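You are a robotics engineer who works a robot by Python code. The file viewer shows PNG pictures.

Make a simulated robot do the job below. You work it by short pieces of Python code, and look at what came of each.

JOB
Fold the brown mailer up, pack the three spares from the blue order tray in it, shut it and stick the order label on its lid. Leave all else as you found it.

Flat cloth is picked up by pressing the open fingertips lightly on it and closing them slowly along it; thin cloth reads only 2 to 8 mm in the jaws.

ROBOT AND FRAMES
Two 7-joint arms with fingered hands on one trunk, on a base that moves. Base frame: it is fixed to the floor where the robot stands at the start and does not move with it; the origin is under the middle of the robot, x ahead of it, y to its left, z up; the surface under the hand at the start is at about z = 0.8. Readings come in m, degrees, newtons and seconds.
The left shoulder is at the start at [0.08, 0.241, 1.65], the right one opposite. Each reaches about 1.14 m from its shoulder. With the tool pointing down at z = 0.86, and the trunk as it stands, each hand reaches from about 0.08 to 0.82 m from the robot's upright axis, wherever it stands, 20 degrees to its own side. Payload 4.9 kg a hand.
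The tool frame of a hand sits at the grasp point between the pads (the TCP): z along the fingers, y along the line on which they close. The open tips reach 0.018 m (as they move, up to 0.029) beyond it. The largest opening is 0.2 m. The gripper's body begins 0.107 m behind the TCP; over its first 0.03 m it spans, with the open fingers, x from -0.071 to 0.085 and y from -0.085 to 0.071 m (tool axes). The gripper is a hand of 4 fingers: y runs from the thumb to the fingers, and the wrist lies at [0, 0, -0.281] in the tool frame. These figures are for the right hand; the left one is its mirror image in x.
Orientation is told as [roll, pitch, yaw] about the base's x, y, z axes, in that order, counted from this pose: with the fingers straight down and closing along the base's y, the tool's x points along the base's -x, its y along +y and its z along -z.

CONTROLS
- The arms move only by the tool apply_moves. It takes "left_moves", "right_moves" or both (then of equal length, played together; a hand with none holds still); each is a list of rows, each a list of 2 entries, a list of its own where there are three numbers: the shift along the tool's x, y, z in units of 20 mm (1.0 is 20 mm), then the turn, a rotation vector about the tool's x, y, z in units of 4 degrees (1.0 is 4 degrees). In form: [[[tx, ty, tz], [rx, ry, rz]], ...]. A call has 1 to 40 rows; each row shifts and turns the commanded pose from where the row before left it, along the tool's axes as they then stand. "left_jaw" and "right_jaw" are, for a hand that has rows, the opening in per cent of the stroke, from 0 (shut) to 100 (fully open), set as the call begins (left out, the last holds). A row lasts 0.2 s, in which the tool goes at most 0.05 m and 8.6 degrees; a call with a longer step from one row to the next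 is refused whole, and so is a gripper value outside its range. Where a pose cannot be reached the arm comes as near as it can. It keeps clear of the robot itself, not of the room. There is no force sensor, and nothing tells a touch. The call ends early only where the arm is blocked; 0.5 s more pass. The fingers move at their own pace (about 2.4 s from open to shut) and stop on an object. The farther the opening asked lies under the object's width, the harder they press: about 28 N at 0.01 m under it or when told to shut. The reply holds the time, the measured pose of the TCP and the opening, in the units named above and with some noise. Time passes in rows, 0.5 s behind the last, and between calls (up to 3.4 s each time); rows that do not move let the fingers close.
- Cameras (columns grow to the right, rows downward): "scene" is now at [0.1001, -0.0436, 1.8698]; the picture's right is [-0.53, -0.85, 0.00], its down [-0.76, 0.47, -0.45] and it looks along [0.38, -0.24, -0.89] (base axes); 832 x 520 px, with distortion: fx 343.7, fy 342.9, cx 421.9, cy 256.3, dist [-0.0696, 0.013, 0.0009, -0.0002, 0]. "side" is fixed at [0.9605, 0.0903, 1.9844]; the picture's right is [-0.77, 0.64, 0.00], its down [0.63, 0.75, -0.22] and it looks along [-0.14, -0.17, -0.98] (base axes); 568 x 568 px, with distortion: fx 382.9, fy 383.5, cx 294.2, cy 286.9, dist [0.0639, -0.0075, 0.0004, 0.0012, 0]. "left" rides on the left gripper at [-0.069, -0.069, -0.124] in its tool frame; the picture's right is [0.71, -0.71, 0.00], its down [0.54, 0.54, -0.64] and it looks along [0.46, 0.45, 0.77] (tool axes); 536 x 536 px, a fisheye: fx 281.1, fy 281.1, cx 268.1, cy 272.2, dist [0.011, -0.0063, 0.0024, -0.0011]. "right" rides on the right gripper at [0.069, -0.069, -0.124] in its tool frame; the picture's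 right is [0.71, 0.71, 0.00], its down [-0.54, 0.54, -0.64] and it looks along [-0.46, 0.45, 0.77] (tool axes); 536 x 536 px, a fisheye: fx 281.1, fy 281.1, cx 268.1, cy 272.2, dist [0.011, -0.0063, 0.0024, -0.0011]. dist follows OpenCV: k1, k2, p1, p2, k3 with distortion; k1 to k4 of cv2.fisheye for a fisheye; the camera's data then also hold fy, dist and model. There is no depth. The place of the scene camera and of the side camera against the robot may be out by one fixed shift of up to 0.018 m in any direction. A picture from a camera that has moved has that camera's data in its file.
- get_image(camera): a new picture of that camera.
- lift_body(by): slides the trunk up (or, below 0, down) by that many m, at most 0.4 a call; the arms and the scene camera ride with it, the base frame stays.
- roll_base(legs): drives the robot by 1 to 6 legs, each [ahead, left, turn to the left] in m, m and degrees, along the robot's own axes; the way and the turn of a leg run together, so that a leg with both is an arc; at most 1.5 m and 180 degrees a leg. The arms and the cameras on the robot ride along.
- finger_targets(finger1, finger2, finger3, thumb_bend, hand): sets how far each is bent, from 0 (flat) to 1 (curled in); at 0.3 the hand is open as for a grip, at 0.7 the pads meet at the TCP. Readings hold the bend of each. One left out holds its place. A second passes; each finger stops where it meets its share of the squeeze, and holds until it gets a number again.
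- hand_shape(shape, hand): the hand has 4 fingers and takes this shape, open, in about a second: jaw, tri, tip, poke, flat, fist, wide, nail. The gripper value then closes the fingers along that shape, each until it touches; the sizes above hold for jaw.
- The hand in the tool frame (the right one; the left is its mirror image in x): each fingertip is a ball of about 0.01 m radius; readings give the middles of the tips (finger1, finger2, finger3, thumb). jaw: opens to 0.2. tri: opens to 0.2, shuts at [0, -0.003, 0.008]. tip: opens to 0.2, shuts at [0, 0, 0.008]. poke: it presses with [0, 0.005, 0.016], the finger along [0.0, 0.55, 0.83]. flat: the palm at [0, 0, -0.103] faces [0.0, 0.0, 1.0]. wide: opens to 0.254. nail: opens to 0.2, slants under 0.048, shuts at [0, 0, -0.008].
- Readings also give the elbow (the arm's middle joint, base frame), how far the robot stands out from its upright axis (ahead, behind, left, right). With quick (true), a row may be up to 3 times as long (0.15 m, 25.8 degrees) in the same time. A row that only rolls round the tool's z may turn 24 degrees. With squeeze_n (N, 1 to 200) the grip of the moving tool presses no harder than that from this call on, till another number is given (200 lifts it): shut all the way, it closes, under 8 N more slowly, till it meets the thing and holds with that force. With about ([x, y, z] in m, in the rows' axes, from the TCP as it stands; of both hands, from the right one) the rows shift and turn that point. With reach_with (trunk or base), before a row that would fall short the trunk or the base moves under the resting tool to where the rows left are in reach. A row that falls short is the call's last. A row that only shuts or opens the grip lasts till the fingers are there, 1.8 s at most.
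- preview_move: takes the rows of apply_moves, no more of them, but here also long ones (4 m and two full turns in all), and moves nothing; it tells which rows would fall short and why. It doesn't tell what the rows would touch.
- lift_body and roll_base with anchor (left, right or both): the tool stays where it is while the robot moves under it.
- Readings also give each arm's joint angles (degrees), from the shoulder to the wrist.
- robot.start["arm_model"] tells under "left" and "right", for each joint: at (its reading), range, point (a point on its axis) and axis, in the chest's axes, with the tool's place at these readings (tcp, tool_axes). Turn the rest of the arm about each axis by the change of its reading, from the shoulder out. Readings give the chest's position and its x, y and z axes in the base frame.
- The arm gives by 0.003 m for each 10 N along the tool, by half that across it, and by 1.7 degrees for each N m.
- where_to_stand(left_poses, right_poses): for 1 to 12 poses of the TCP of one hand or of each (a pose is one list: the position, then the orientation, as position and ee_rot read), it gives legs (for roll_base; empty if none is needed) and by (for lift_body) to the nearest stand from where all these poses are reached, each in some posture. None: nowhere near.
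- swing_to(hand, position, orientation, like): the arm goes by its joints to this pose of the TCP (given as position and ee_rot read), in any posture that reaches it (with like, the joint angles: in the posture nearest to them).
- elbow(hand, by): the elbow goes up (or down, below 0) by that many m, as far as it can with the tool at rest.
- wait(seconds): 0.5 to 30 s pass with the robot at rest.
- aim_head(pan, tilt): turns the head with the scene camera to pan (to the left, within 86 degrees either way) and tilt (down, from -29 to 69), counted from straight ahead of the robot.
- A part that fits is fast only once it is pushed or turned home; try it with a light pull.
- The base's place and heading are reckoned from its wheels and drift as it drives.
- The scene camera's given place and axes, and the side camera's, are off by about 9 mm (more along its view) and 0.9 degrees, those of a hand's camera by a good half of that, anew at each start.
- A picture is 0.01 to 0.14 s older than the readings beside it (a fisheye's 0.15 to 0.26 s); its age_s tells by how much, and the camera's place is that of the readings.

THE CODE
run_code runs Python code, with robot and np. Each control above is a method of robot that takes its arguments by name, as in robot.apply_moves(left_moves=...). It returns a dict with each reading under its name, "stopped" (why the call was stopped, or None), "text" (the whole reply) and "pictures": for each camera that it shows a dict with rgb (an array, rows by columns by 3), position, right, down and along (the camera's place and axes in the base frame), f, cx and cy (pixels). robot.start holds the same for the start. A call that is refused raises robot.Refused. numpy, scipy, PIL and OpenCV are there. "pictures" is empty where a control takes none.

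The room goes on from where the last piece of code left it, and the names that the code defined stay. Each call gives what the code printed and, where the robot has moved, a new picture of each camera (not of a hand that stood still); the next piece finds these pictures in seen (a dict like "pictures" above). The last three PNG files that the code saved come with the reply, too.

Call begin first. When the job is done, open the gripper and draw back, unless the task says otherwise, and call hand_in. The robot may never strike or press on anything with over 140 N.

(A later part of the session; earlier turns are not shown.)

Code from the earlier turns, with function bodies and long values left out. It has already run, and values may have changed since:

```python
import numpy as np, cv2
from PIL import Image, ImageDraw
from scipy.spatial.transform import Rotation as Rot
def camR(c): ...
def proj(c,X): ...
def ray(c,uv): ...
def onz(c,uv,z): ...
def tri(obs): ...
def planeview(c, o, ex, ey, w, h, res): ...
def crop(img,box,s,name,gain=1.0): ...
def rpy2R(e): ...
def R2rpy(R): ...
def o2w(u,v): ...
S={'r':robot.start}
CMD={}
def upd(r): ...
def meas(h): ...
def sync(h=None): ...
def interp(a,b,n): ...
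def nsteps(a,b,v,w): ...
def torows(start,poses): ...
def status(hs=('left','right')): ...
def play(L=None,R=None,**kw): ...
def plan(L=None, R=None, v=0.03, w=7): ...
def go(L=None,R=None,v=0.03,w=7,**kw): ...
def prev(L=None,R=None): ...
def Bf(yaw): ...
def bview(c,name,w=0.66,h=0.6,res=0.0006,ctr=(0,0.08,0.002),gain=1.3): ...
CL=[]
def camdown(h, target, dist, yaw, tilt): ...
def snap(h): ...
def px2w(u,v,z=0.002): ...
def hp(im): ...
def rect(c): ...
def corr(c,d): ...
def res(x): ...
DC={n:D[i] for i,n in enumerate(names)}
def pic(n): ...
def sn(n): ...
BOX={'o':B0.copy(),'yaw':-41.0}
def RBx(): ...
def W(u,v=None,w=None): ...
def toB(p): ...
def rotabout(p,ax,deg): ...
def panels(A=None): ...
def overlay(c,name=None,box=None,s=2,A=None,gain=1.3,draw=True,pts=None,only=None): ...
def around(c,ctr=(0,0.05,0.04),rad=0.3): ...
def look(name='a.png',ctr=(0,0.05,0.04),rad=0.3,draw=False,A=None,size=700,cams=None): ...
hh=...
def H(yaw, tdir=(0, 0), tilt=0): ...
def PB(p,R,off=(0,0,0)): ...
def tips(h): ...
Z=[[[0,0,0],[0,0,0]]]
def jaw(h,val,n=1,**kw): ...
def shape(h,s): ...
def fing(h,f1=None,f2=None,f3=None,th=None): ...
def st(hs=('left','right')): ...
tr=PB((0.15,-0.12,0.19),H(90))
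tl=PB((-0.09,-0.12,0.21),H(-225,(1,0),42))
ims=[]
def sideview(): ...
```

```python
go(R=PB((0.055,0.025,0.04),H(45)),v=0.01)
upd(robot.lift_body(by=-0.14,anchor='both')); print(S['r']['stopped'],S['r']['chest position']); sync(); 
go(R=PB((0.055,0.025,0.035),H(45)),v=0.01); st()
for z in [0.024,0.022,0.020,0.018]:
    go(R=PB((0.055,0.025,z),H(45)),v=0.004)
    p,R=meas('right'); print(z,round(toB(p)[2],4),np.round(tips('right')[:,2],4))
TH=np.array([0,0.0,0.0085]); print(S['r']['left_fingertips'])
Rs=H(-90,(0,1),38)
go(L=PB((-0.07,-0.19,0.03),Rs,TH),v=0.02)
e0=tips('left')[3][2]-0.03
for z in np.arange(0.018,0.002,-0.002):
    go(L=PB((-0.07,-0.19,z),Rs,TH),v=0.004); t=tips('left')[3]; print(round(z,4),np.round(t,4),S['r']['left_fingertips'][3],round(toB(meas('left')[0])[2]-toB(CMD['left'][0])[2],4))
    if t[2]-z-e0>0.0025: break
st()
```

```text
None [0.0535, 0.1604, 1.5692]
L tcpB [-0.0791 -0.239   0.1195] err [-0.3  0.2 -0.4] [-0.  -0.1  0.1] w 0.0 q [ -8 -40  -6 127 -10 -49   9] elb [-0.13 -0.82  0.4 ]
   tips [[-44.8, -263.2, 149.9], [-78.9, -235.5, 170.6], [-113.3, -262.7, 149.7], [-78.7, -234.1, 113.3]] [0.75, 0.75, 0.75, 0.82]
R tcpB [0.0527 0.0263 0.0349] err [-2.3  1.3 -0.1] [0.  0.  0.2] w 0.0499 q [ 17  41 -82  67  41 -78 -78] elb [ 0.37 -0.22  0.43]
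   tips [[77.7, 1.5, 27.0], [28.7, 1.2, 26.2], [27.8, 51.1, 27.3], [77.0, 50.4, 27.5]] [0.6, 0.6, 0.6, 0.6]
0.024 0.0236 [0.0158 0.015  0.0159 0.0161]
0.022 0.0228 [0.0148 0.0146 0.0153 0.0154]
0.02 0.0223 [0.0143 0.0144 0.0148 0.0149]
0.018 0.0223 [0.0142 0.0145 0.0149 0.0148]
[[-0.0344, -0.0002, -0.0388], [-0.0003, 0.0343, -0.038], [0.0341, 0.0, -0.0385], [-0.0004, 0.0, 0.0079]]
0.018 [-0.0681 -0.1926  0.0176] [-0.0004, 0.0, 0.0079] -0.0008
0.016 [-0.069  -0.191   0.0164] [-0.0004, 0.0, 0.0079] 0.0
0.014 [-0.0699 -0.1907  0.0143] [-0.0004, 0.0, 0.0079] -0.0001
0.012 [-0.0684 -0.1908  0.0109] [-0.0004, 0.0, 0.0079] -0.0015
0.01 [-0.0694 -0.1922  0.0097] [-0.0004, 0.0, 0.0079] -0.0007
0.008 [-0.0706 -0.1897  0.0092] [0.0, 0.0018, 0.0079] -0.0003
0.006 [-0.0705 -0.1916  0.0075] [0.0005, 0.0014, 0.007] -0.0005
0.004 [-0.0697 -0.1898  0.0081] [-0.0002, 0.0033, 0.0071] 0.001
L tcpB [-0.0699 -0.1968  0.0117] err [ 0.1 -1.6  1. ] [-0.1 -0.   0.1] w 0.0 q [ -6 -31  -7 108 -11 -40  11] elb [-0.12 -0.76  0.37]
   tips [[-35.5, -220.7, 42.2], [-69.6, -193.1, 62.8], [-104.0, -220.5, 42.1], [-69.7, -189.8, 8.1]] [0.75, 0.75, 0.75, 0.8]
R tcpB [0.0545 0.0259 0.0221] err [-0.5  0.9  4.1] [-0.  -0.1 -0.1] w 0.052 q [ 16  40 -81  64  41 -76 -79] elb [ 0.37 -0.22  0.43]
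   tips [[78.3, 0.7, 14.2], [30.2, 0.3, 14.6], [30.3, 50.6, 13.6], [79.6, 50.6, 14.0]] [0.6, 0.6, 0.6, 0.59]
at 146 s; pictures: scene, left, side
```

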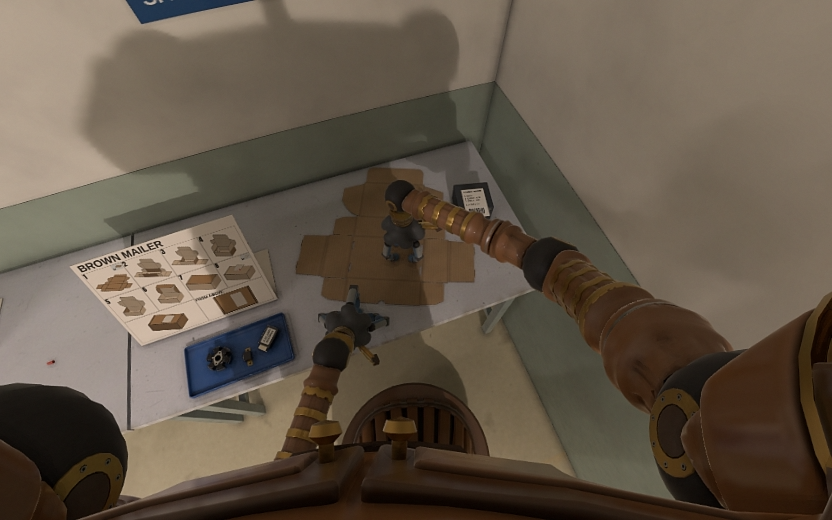

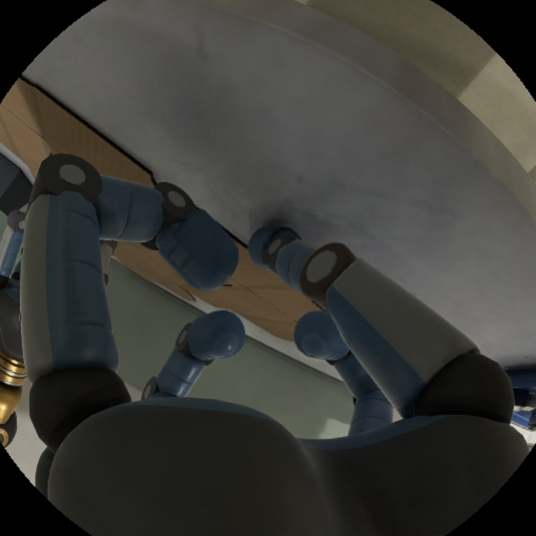

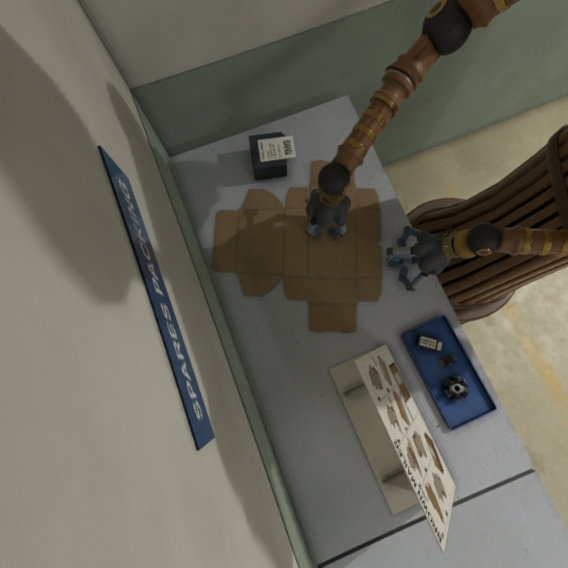

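```python
ims=[]
for v in [-0.172,-0.165,-0.158,-0.150]:
    go(L=PB((-0.07,v,0.0055),Rs,TH),v=0.004); print(v,np.round(tips('left')[3],4),S['r']['left_fingertips'][3])
    c=pic('left'); ims.append(overlay(c,None,(130,130,390,390),2.2,gain=1.8,draw=False))
Image.fromarray(np.vstack([np.hstack(ims[:2]),np.hstack(ims[2:])])).save('b.png'); st(); look(rad=0.25,draw=True)
```

```text
-0.172 [-0.0673 -0.1742  0.0094] [-0.0006, 0.0002, 0.0074]
-0.165 [-0.0681 -0.1679  0.0099] [-0.0006, 0.0002, 0.0074]
-0.158 [-0.0706 -0.1601  0.0102] [0.0002, 0.0012, 0.0076]
-0.15 [-0.0706 -0.1526  0.0109] [0.0002, 0.0007, 0.0082]
L tcpB [-0.0704 -0.1581  0.017 ] err [-0.4 -2.9  4.8] [-0.2 -0.   0.1] w 0.0 q [ -6 -26  -7 106 -10 -42  10] elb [-0.12 -0.73  0.35]
   tips [[-36.0, -182.0, 47.5], [-70.1, -154.3, 68.0], [-104.5, -181.8, 47.4], [-70.6, -152.6, 10.9]] [0.75, 0.75, 0.75, 0.82]
R tcpB [0.0549 0.027  0.0219] err [-0.1  2.   3.9] [ 0.4 -0.3 -0.1] w 0.0504 q [ 16  40 -81  64  41 -76 -78] elb [ 0.36 -0.22  0.43]
   tips [[80.1, 3.0, 13.8], [30.6, 1.6, 13.4], [29.5, 52.5, 13.3], [81.4, 53.4, 12.8]] [0.6, 0.6, 0.59, 0.6]
at 150 s; pictures: scene, left, side, b.png, a.png
```

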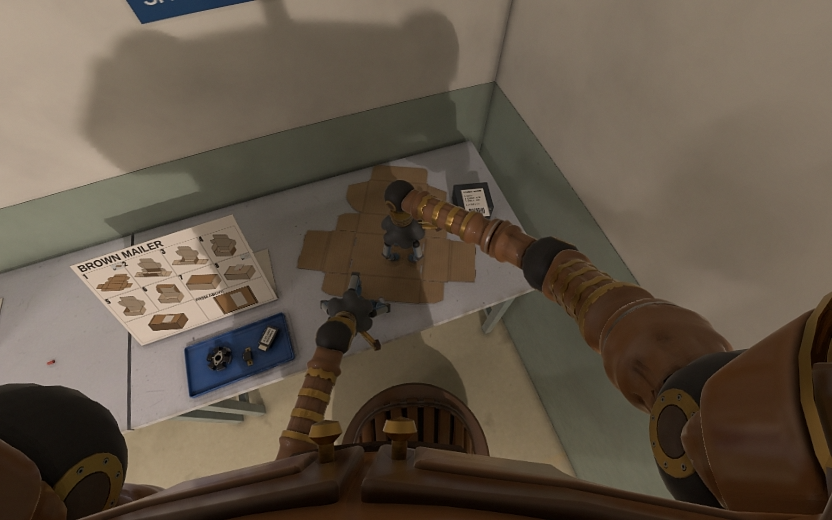

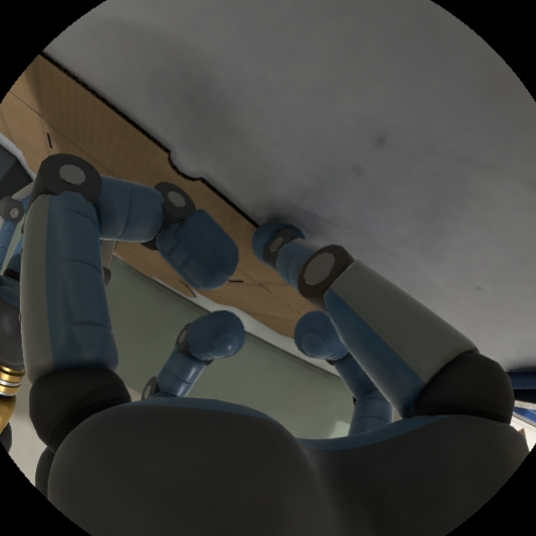

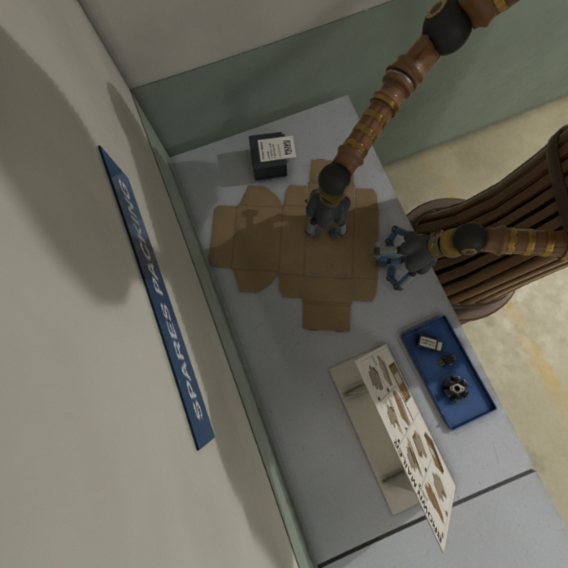

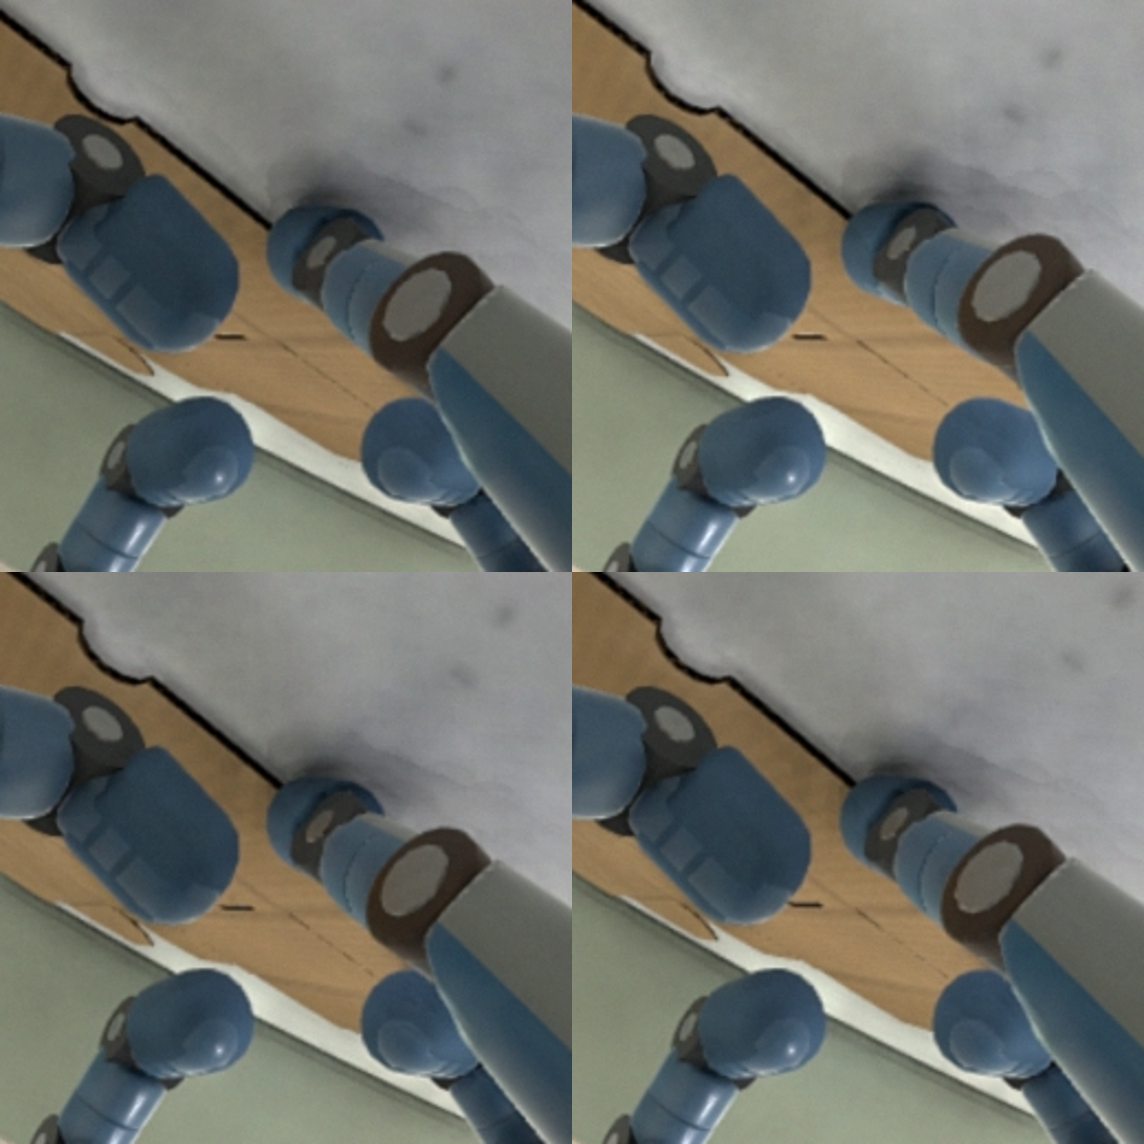

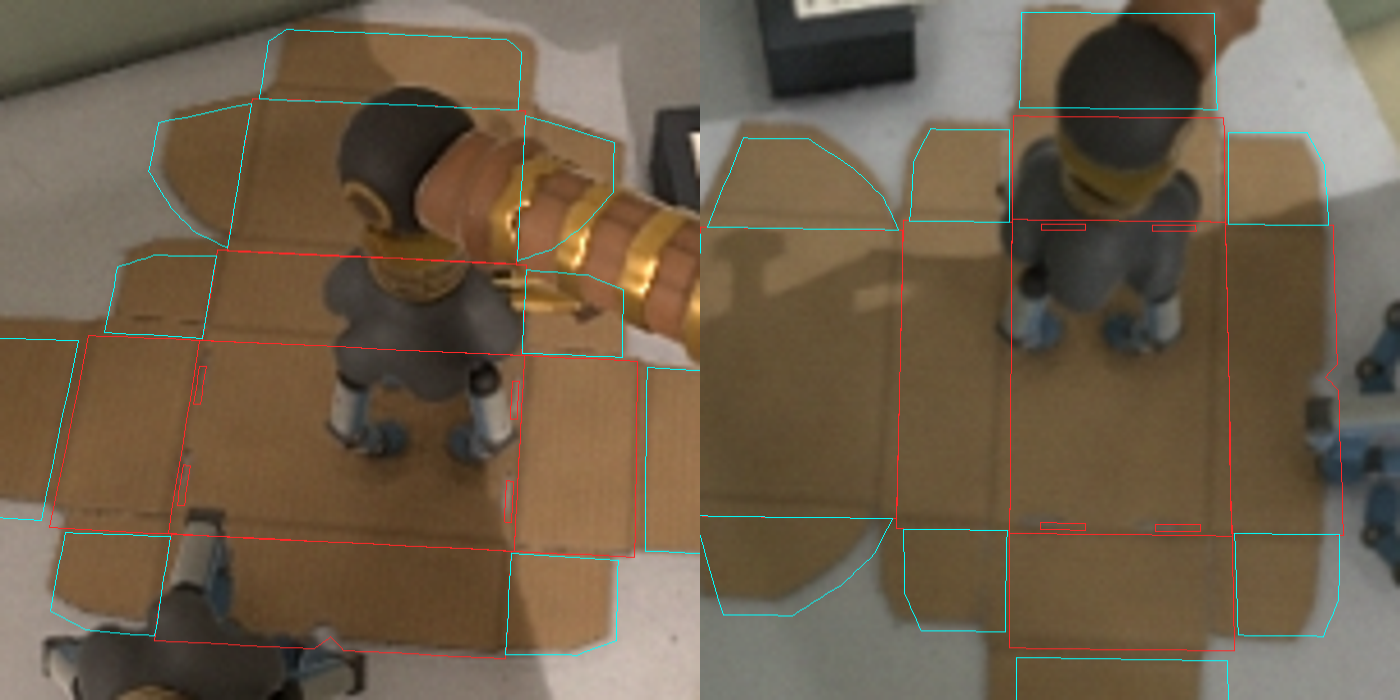

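```python
go(L=[PB((-0.07,-0.18,0.012),Rs,TH),PB((-0.07,-0.22,0.12),Rs,TH),PB((-0.09,-0.22,0.14),H(-90))],v=0.02)
shape('left','nail')
loc = r'''
def brown(c):
    im=c['rgb'].astype(np.float32)+4; return cv2.GaussianBlur(np.log(im[...,0]/im[...,2]),(0,0),0.6)
def fitpose(cams,edges=None,A=None,rng=0.012,it=3,verbose=True,w0=0.002):
    # fit the pose of the box from card/table boundaries of flat panels; edges: list of (p,q) in box coords, card on the left of p->q
    for k in range(it):
        rows=[];rhs=[]
        for c in cams:
            g=brown(c); ss=np.arange(-rng,rng+1e-6,0.0005)
            for p,q in edges:
                p=np.array(p,float);q=np.array(q,float);t=(q-p)/np.linalg.norm(q-p);n=np.array([t[1],-t[0]])
                for a in np.linspace(0.12,0.88,max(3,int(np.linalg.norm(q-p)/0.01))):
                    m=p+a*(q-p); X=np.array([W(*(m+s*n),w0) for s in ss]); uv=proj(c,X).astype(np.float32)
                    if uv.min()<2 or uv[:,0].max()>g.shape[1]-3 or uv[:,1].max()>g.shape[0]-3: continue
                    pr=cv2.remap(g,uv[None,:,0],uv[None,:,1],cv2.INTER_LINEAR)[0]
                    hi,lo=pr[:4].mean(),pr[-4:].mean()
                    if hi-lo<0.3 or hi<0.4 or hi>1.0 or lo<-0.15 or lo>0.25: continue
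                    s=ss[0]+0.0005*np.sum(np.clip((pr-lo)/(hi-lo),0,1))
                    rows.append([n[0],n[1],m[0]*n[1]-m[1]*n[0]]); rhs.append(s)
        Am=np.array(rows); b=np.array(rhs); wt=np.ones(len(b))
        for j in range(8):
            x=np.linalg.lstsq(Am*wt[:,None],b*wt,rcond=1e-3)[0]; e=Am@x-b; wt=1/np.sqrt(1+(e/0.0012)**2)
        BOX['o']=W(x[0],x[1],0); BOX['yaw']+=np.degrees(x[2])
        if verbose: print(len(b),np.round(x[:2]*1000,1),round(np.degrees(x[2]),2),'res',round(np.median(abs(e))*1000,2))
    print(BOX)
def mir(E): return E+[((-q[0],q[1]),(-p[0],p[1])) for p,q in E]
E_side=mir([((.211,-.074),(.29,-.073)),((.2915,-.073),(.2915,.073)),((.29,.073),(.211,.074))])
E_front=mir([((.015,-.158),(.1185,-.158)),((.1925,-.141),(.1925,-.09))])
E_back=mir([((.1925,.09),(.1925,.141)),((.183,.232),(.183,.281)),((.183,.281),(.12,.302)),((.105,.32),(.105,.372)),((.092,.385),(0,.385))])
'''
open('loc.py','w').write(loc); exec(loc)
cs=[pic('side'),pic('scene'),pic('left')]
fitpose(cs[:1],E_side+E_front+E_back,rng=0.025,it=2); fitpose(cs,E_side+E_front+E_back,rng=0.008,it=2)
look(rad=0.34,draw=True); overlay(cs[2],'b.png',s=1.8);
```

```text
120 [ 1.7 10.3] -2.04 res 0.9
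129 [0.2 0.3] -0.22 res 0.9
{'o': array([ 0.60533305, -0.16067957,  0.8       ]), 'yaw': np.float64(-43.25855831376995)}
264 [-0.3 -0.9] 0.06 res 0.94
273 [-0.1 -0.5] 0.05 res 1.07
{'o': array([ 0.60452423, -0.15939663,  0.8       ]), 'yaw': np.float64(-43.15059147069596)}
at 154 s; pictures: scene, left, side, a.png, b.png
```

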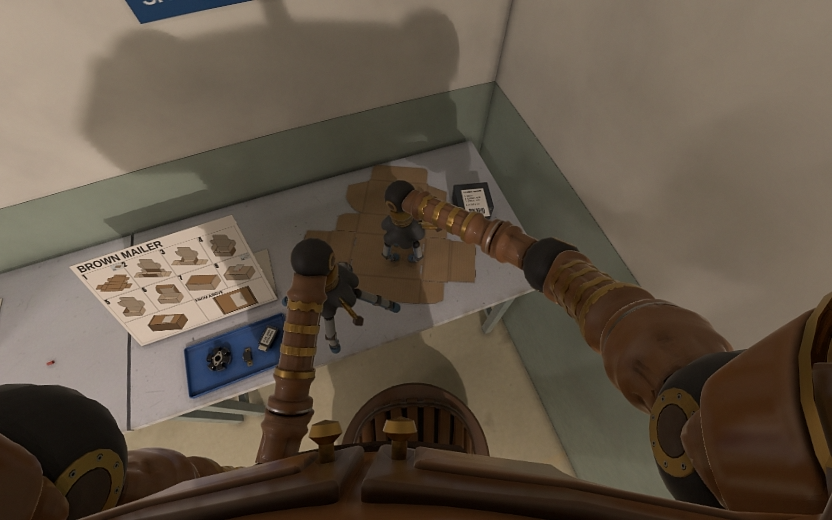

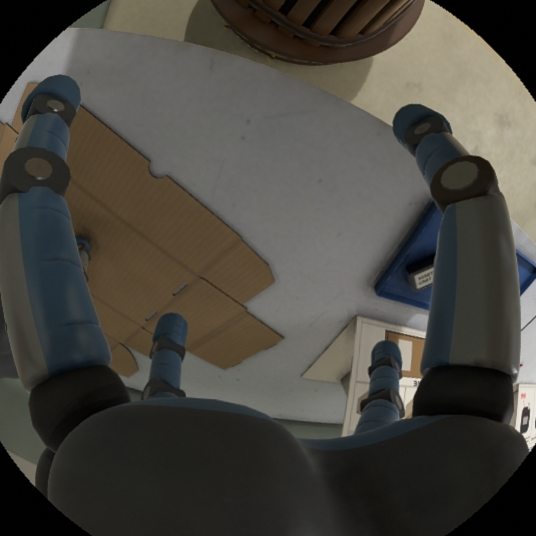

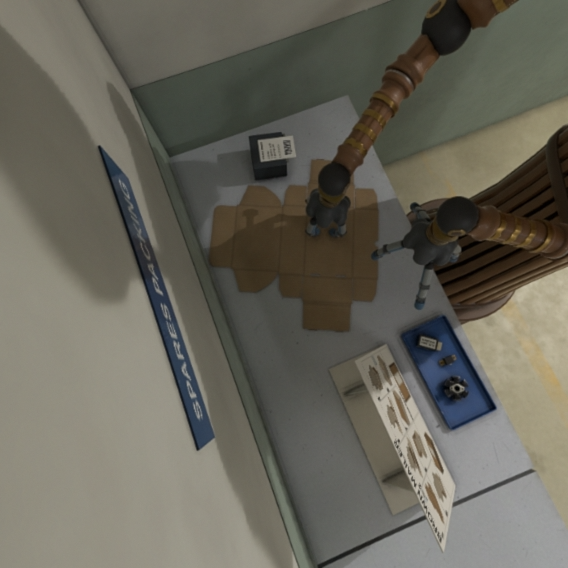

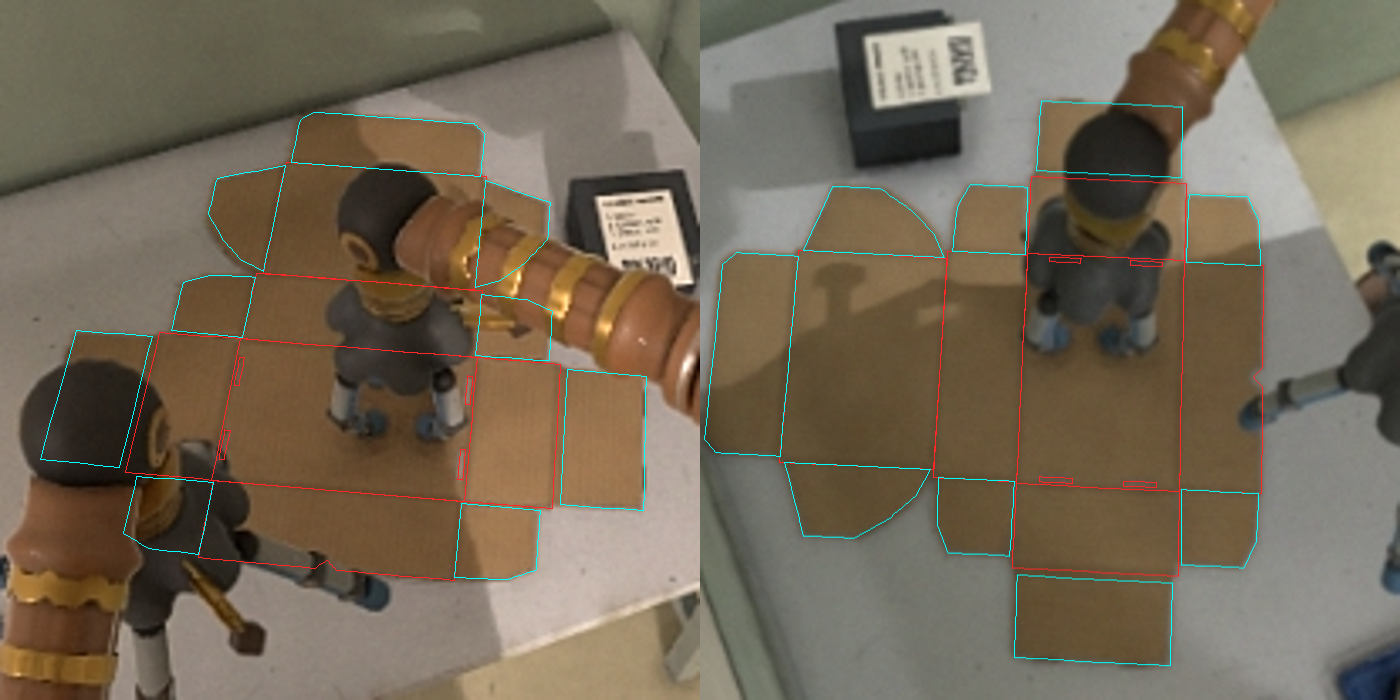

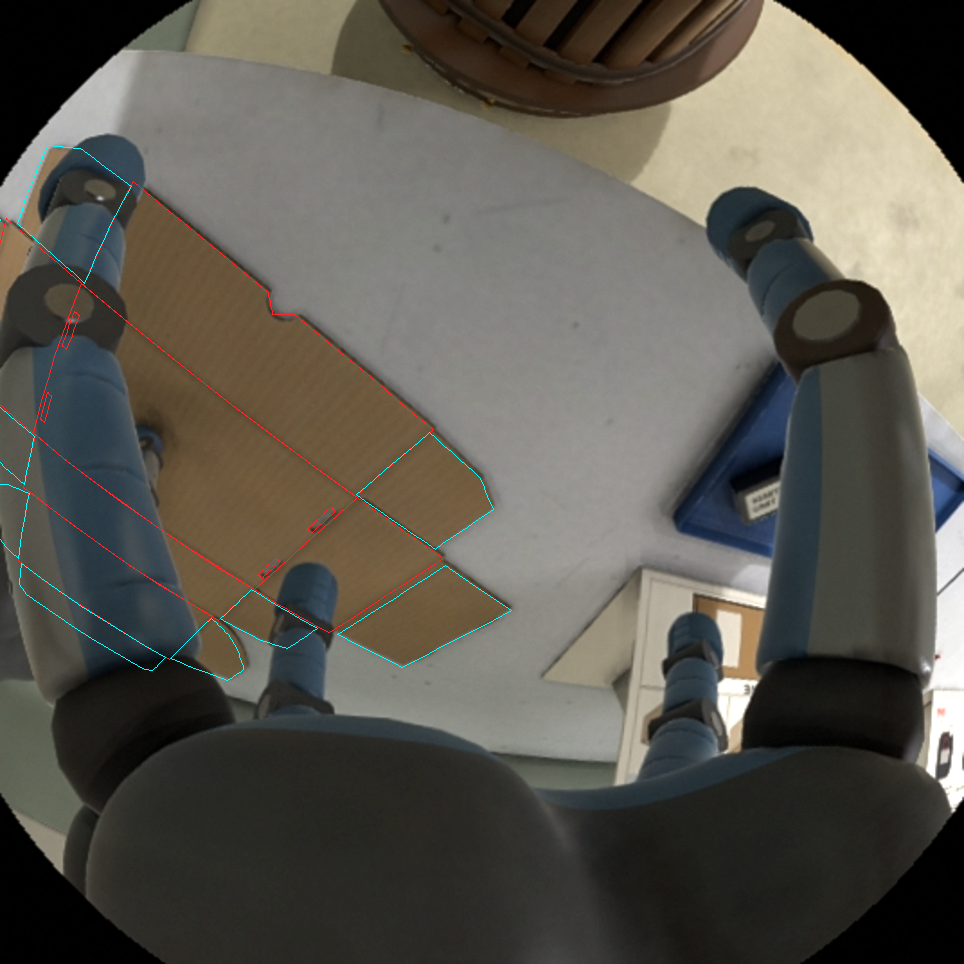

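```python
jaw('left',20,8); print(S['r']['left_fingertips'],S['r']['left_bend'])
fing('left',f2=0.0); upd(robot.wait(seconds=1.0)); print(S['r']['left_fingertips'],S['r']['left_bend'],S['r']['left_shape'])
TN=np.array(S['r']['left_fingertips'][3])
Rn=H(-105)
go(L=PB((-0.095,-0.185,0.04),Rn,TN),v=0.02); st()
for z in [0.02,0.016,0.013,0.011,0.009,0.007,0.005]:
    go(L=PB((-0.095,-0.185,z),Rn,TN),v=0.004); t=tips('left'); print(round(z,4),np.round(t[:,2],4),S['r']['left_fingertips'][3],round(toB(meas('left')[0])[2]-toB(CMD['left'][0])[2],4))
    if t[3,2]-z>0.003: break
```

```text
[[-0.1465, -0.0001, -0.0129], [-0.0001, 0.0294, -0.0078], [0.1457, -0.0001, -0.0133], [0.0, -0.0298, -0.0077]] [0.0, 0.67, 0.0, 0.57]
[[-0.1456, -0.0004, -0.0122], [-0.0001, 0.1177, -0.0023], [0.1457, -0.0001, -0.0133], [0.0, -0.0298, -0.0077]] [0.0, 0.25, 0.0, 0.54] fingers
L tcpB [-0.0865 -0.1567  0.0304] err [ 0.7 -0.5 -1.9] [-0.5  0.2  0.3] w 0.1328 q [ -5  -5  -5  99  -1 -95 -12] elb [-0.1  -0.57  0.32]
   tips [[54.2, -194.0, 42.3], [-50.6, -21.7, 40.1], [-227.4, -119.6, 44.0], [-94.0, -185.9, 38.4]] [0.0, 0.04, 0.0, 0.54]
R tcpB [0.0512 0.0192 0.0224] err [-1.7  1.4  4.4] [-0.1  0.1 -0.1] w 0.0507 q [ 16  40 -81  65  41 -76 -79] elb [ 0.37 -0.21  0.43]
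   tips [[77.7, -3.9, 14.8], [27.1, -6.7, 14.0], [25.8, 43.7, 14.4], [74.4, 44.6, 14.1]] [0.6, 0.6, 0.6, 0.6]
0.02 [0.023  0.0212 0.0251 0.0192] [-0.0002, -0.0302, -0.0077] -0.001
0.016 [0.0178 0.016  0.0199 0.014 ] [-0.0002, -0.0302, -0.0077] -0.0022
0.013 [0.016  0.0142 0.0181 0.0122] [-0.0002, -0.0302, -0.0077] -0.001
0.011 [0.0146 0.0128 0.0167 0.011 ] [-0.0002, -0.0293, -0.0079] -0.0004
0.009 [0.0149 0.013  0.0166 0.0122] [-0.0001, -0.0294, -0.009] 0.0017
at 167 s; pictures: scene, left, side
```

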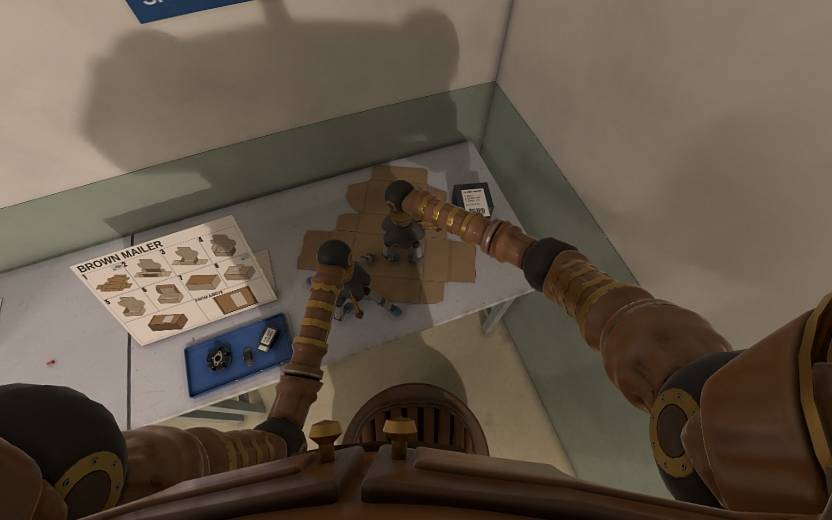

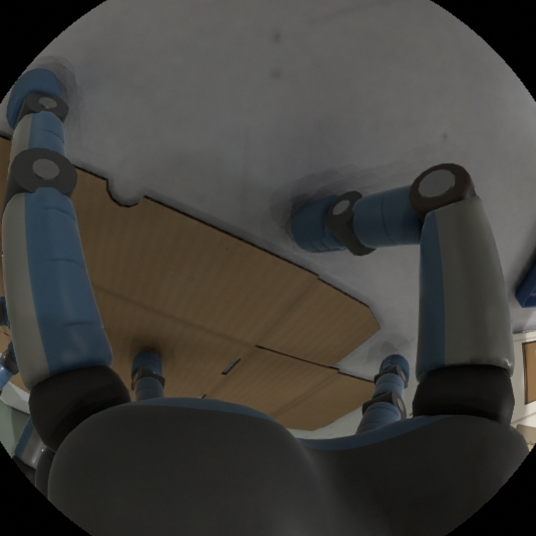

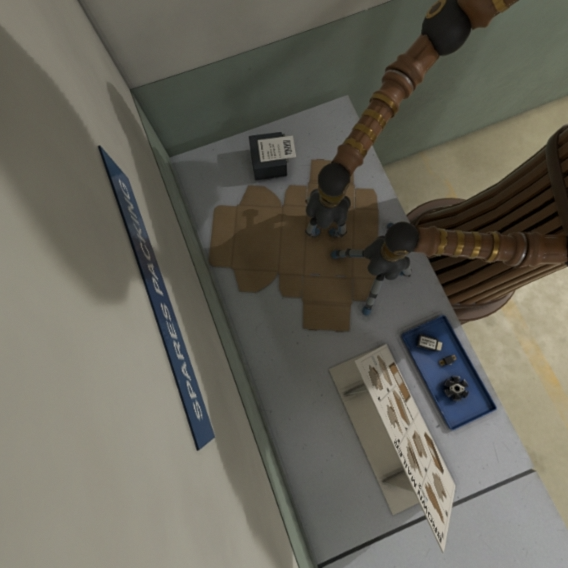

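```python
Rn=H(-105,(0.26,0.97),2.0)
go(L=PB((-0.095,-0.185,0.013),Rn,TN),R=(CMD['right'][0]-[0,0,0.002],CMD['right'][1]),v=0.004,w=2)
for z in [0.011,0.009,0.007]:
    go(L=PB((-0.095,-0.185,z),Rn,TN),v=0.004); t=tips('left'); print(round(z,4),np.round(t[:,2],4),S['r']['left_fingertips'][3],round(toB(meas('left')[0])[2]-toB(CMD['left'][0])[2],4))
ims=[]
for v in [-0.172,-0.167,-0.162,-0.157]:
    go(L=PB((-0.095,v,0.008),Rn,TN),v=0.003); print(v,np.round(tips('left')[3],4),S['r']['left_fingertips'][3])
    c=pic('left'); ims.append(overlay(c,None,(180,130,440,390),2.2,gain=1.8,draw=True,only=['F','eFl']))
Image.fromarray(np.vstack([np.hstack(ims[:2]),np.hstack(ims[2:])])).save('b.png'); st()
```

```text
0.011 [0.0164 0.0172 0.0165 0.0098] [0.0, -0.0292, -0.0069] -0.0006
0.009 [0.0158 0.0163 0.0159 0.0111] [0.0007, -0.0296, -0.0087] 0.0008
0.007 [0.0144 0.0147 0.0145 0.0109] [0.0003, -0.028, -0.0098] 0.0014
-0.172 [-0.0943 -0.173   0.0107] [0.0003, -0.028, -0.0098]
-0.167 [-0.0942 -0.1662  0.0127] [0.0003, -0.028, -0.0098]
-0.162 [-0.0918 -0.1629  0.0109] [-0.0003, -0.0287, -0.0089]
-0.157 [-0.0956 -0.1631  0.0109] [-0.0001, -0.0315, -0.0076]
L tcpB [-0.0877 -0.1325  0.0039] err [-0.5 -4.5  2.6] [-1.  -0.   0.4] w 0.1326 q [ -5  -2  -5  92   0 -90 -12] elb [-0.1  -0.55  0.32]
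   tips [[53.0, -169.6, 16.9], [-53.0, 3.3, 16.1], [-228.9, -96.2, 16.4], [-95.6, -163.1, 10.9]] [0.0, 0.04, 0.0, 0.53]
R tcpB [0.0523 0.0209 0.0225] err [-0.6  3.1  6.5] [ 0.2 -0.1 -0.1] w 0.05 q [ 16  40 -81  64  41 -76 -79] elb [ 0.37 -0.21  0.43]
   tips [[77.5, -3.8, 14.1], [28.0, -5.4, 14.4], [26.3, 43.6, 14.3], [76.1, 46.0, 14.9]] [0.6, 0.6, 0.6, 0.6]
at 174 s; pictures: scene, left, side, b.png
```

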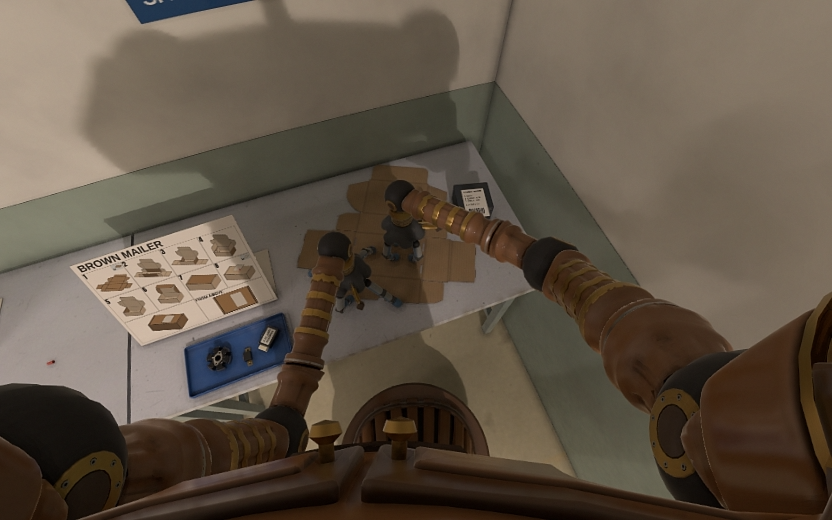

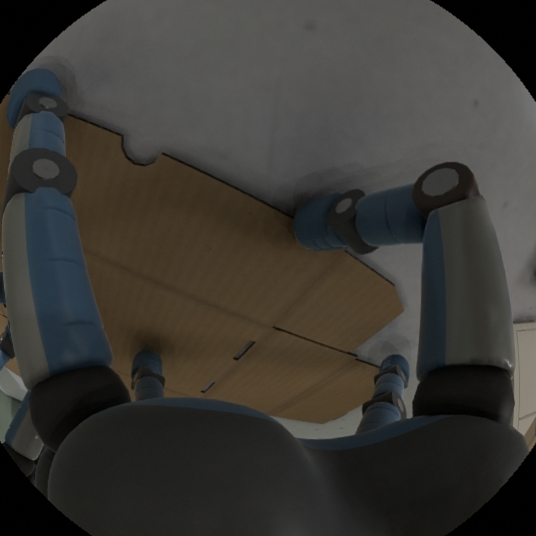

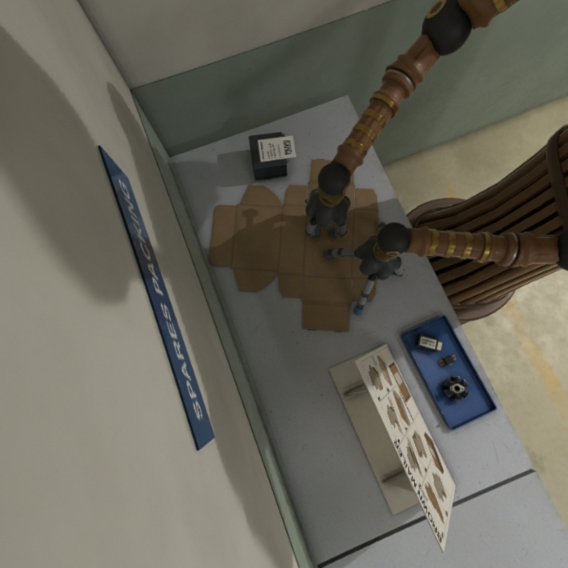

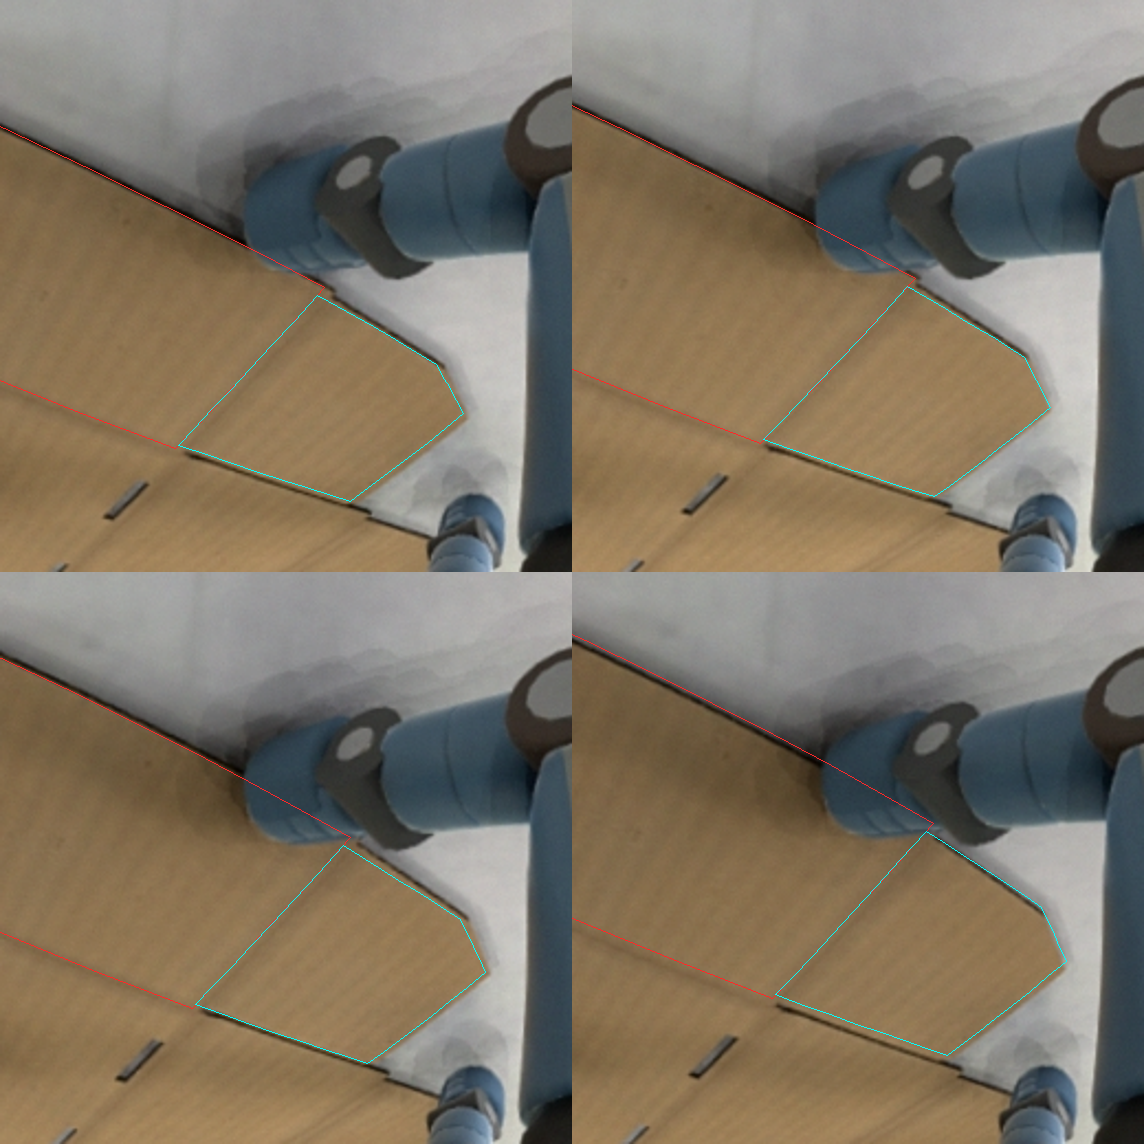

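```python
go(L=[PB((-0.095,-0.159,0.012),Rn,TN),PB((-0.095,-0.158,0.026),Rn,TN)],v=0.003); st()
c=pic('left'); overlay(c,'b.png',(100,100,460,420),2.6,gain=1.8,draw=True,only=['F','eFl']);
```

```text
L tcpB [-0.0875 -0.1301  0.0183] err [-0.2 -1.2 -1. ] [-0.4 -0.1  0.4] w 0.1326 q [ -5  -2  -5  95   0 -91 -13] elb [-0.1  -0.55  0.32]
   tips [[53.3, -167.4, 31.0], [-52.7, 5.5, 32.0], [-228.6, -94.0, 31.1], [-95.1, -158.7, 25.5]] [0.0, 0.04, 0.0, 0.54]
R tcpB [0.0521 0.0212 0.0226] err [-0.8  3.3  6.6] [ 0.2 -0.1 -0.1] w 0.0489 q [ 16  40 -81  65  41 -76 -79] elb [ 0.37 -0.22  0.43]
   tips [[77.3, -3.6, 14.2], [27.8, -5.2, 14.5], [26.4, 45.5, 15.2], [75.9, 46.2, 15.0]] [0.6, 0.6, 0.6, 0.6]
at 176 s; pictures: scene, left, side, b.png
```

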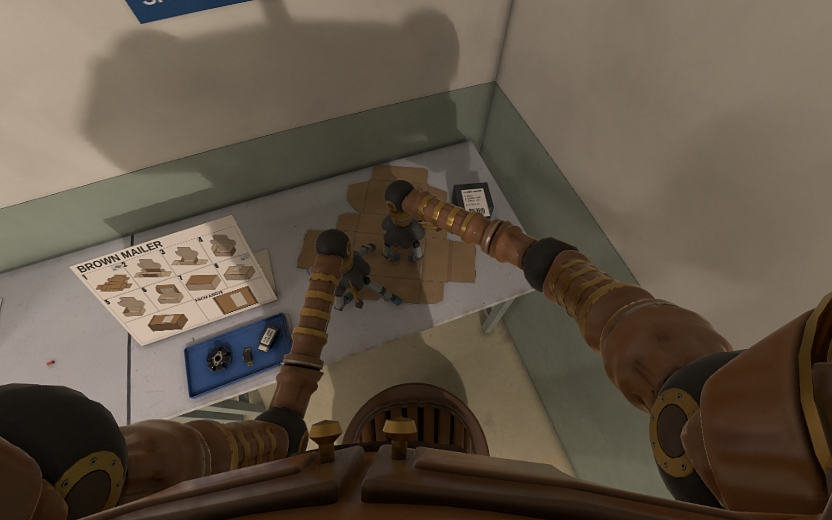

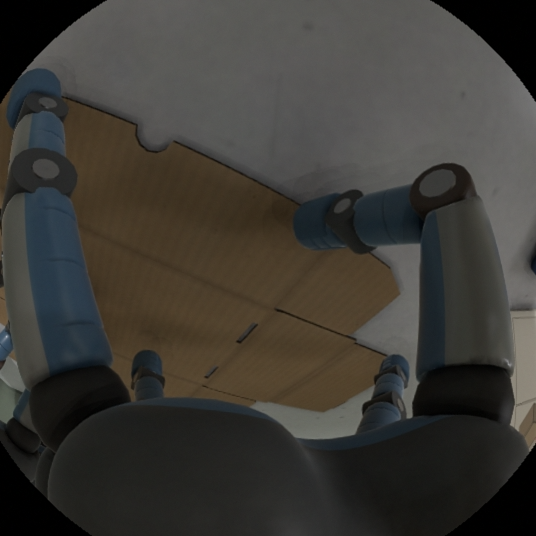

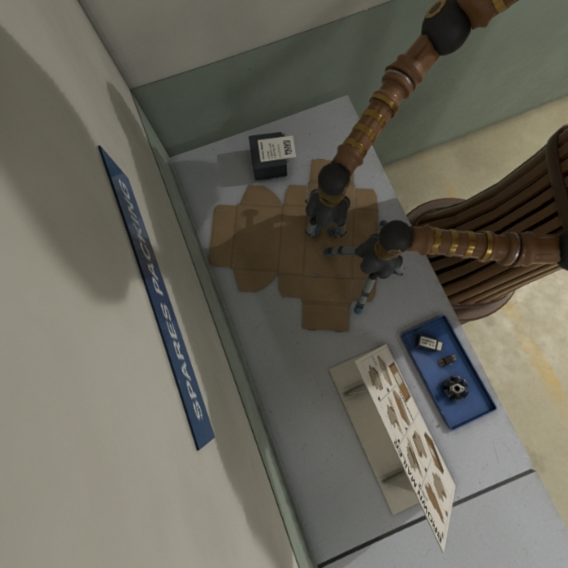

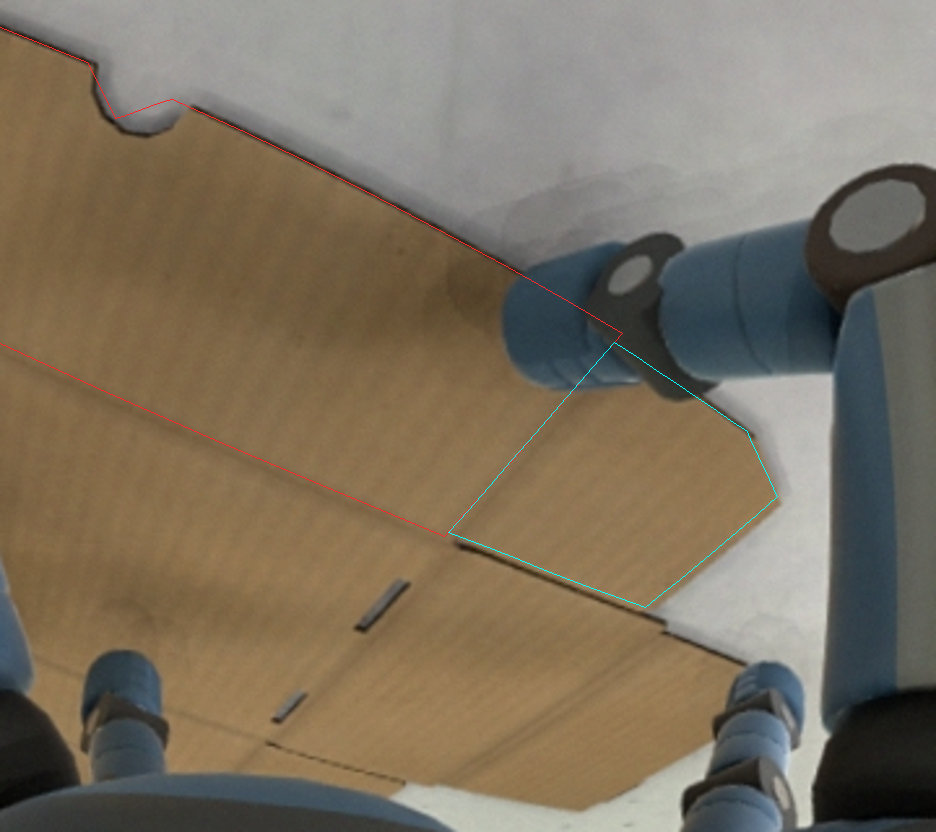

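```python
go(L=PB((-0.12,-0.2,0.16),H(-105)),R=PB((0.055,0.02,0.16),H(45)),v=0.03)
shape('left','jaw')
go(L=(np.array([0.45,0.30,1.05]),rpy2R([0,0,-20])),v=0.04,w=8); st()
c=pic('left'); overlay(c,'a.png',s=1.8,draw=False)
im=planeview(c,[0,0.1,0],[0,-1,0],[-1,0,0],2.4,2.4,0.003); Image.fromarray(im).save('b.png')
im=planeview(corr(CL[2],DC['left']),[0,0.1,0],[0,-1,0],[-1,0,0],2.4,2.4,0.003); Image.fromarray(im).save('c.png')
```

```text
L tcpB [-0.2142 -0.3986  0.2394] err [ 15.3  28.3 -10.6] [ -0.3   0.  -14.7] w 0.1993 q [  96  -47  -41  147  -30 -106   16] elb [ 0.18 -0.48  0.44]
   tips [[-229.5, -290.1, 231.3], [-321.9, -415.6, 231.3], [-197.9, -507.6, 232.2], [-105.6, -383.3, 230.9]] [0.3, 0.3, 0.3, 0.3]
R tcpB [0.0543 0.0219 0.1599] err [-0.7  1.9 -0.1] [-0.2  0.2 -0. ] w 0.0508 q [ 23  44 -79  84  43 -93 -72] elb [ 0.41 -0.19  0.45]
   tips [[78.5, -3.8, 151.6], [28.9, -3.5, 152.1], [30.6, 45.6, 152.0], [78.9, 46.1, 152.0]] [0.6, 0.6, 0.6, 0.6]
at 186 s; pictures: scene, right, left, side, a.png, b.png, c.png
```

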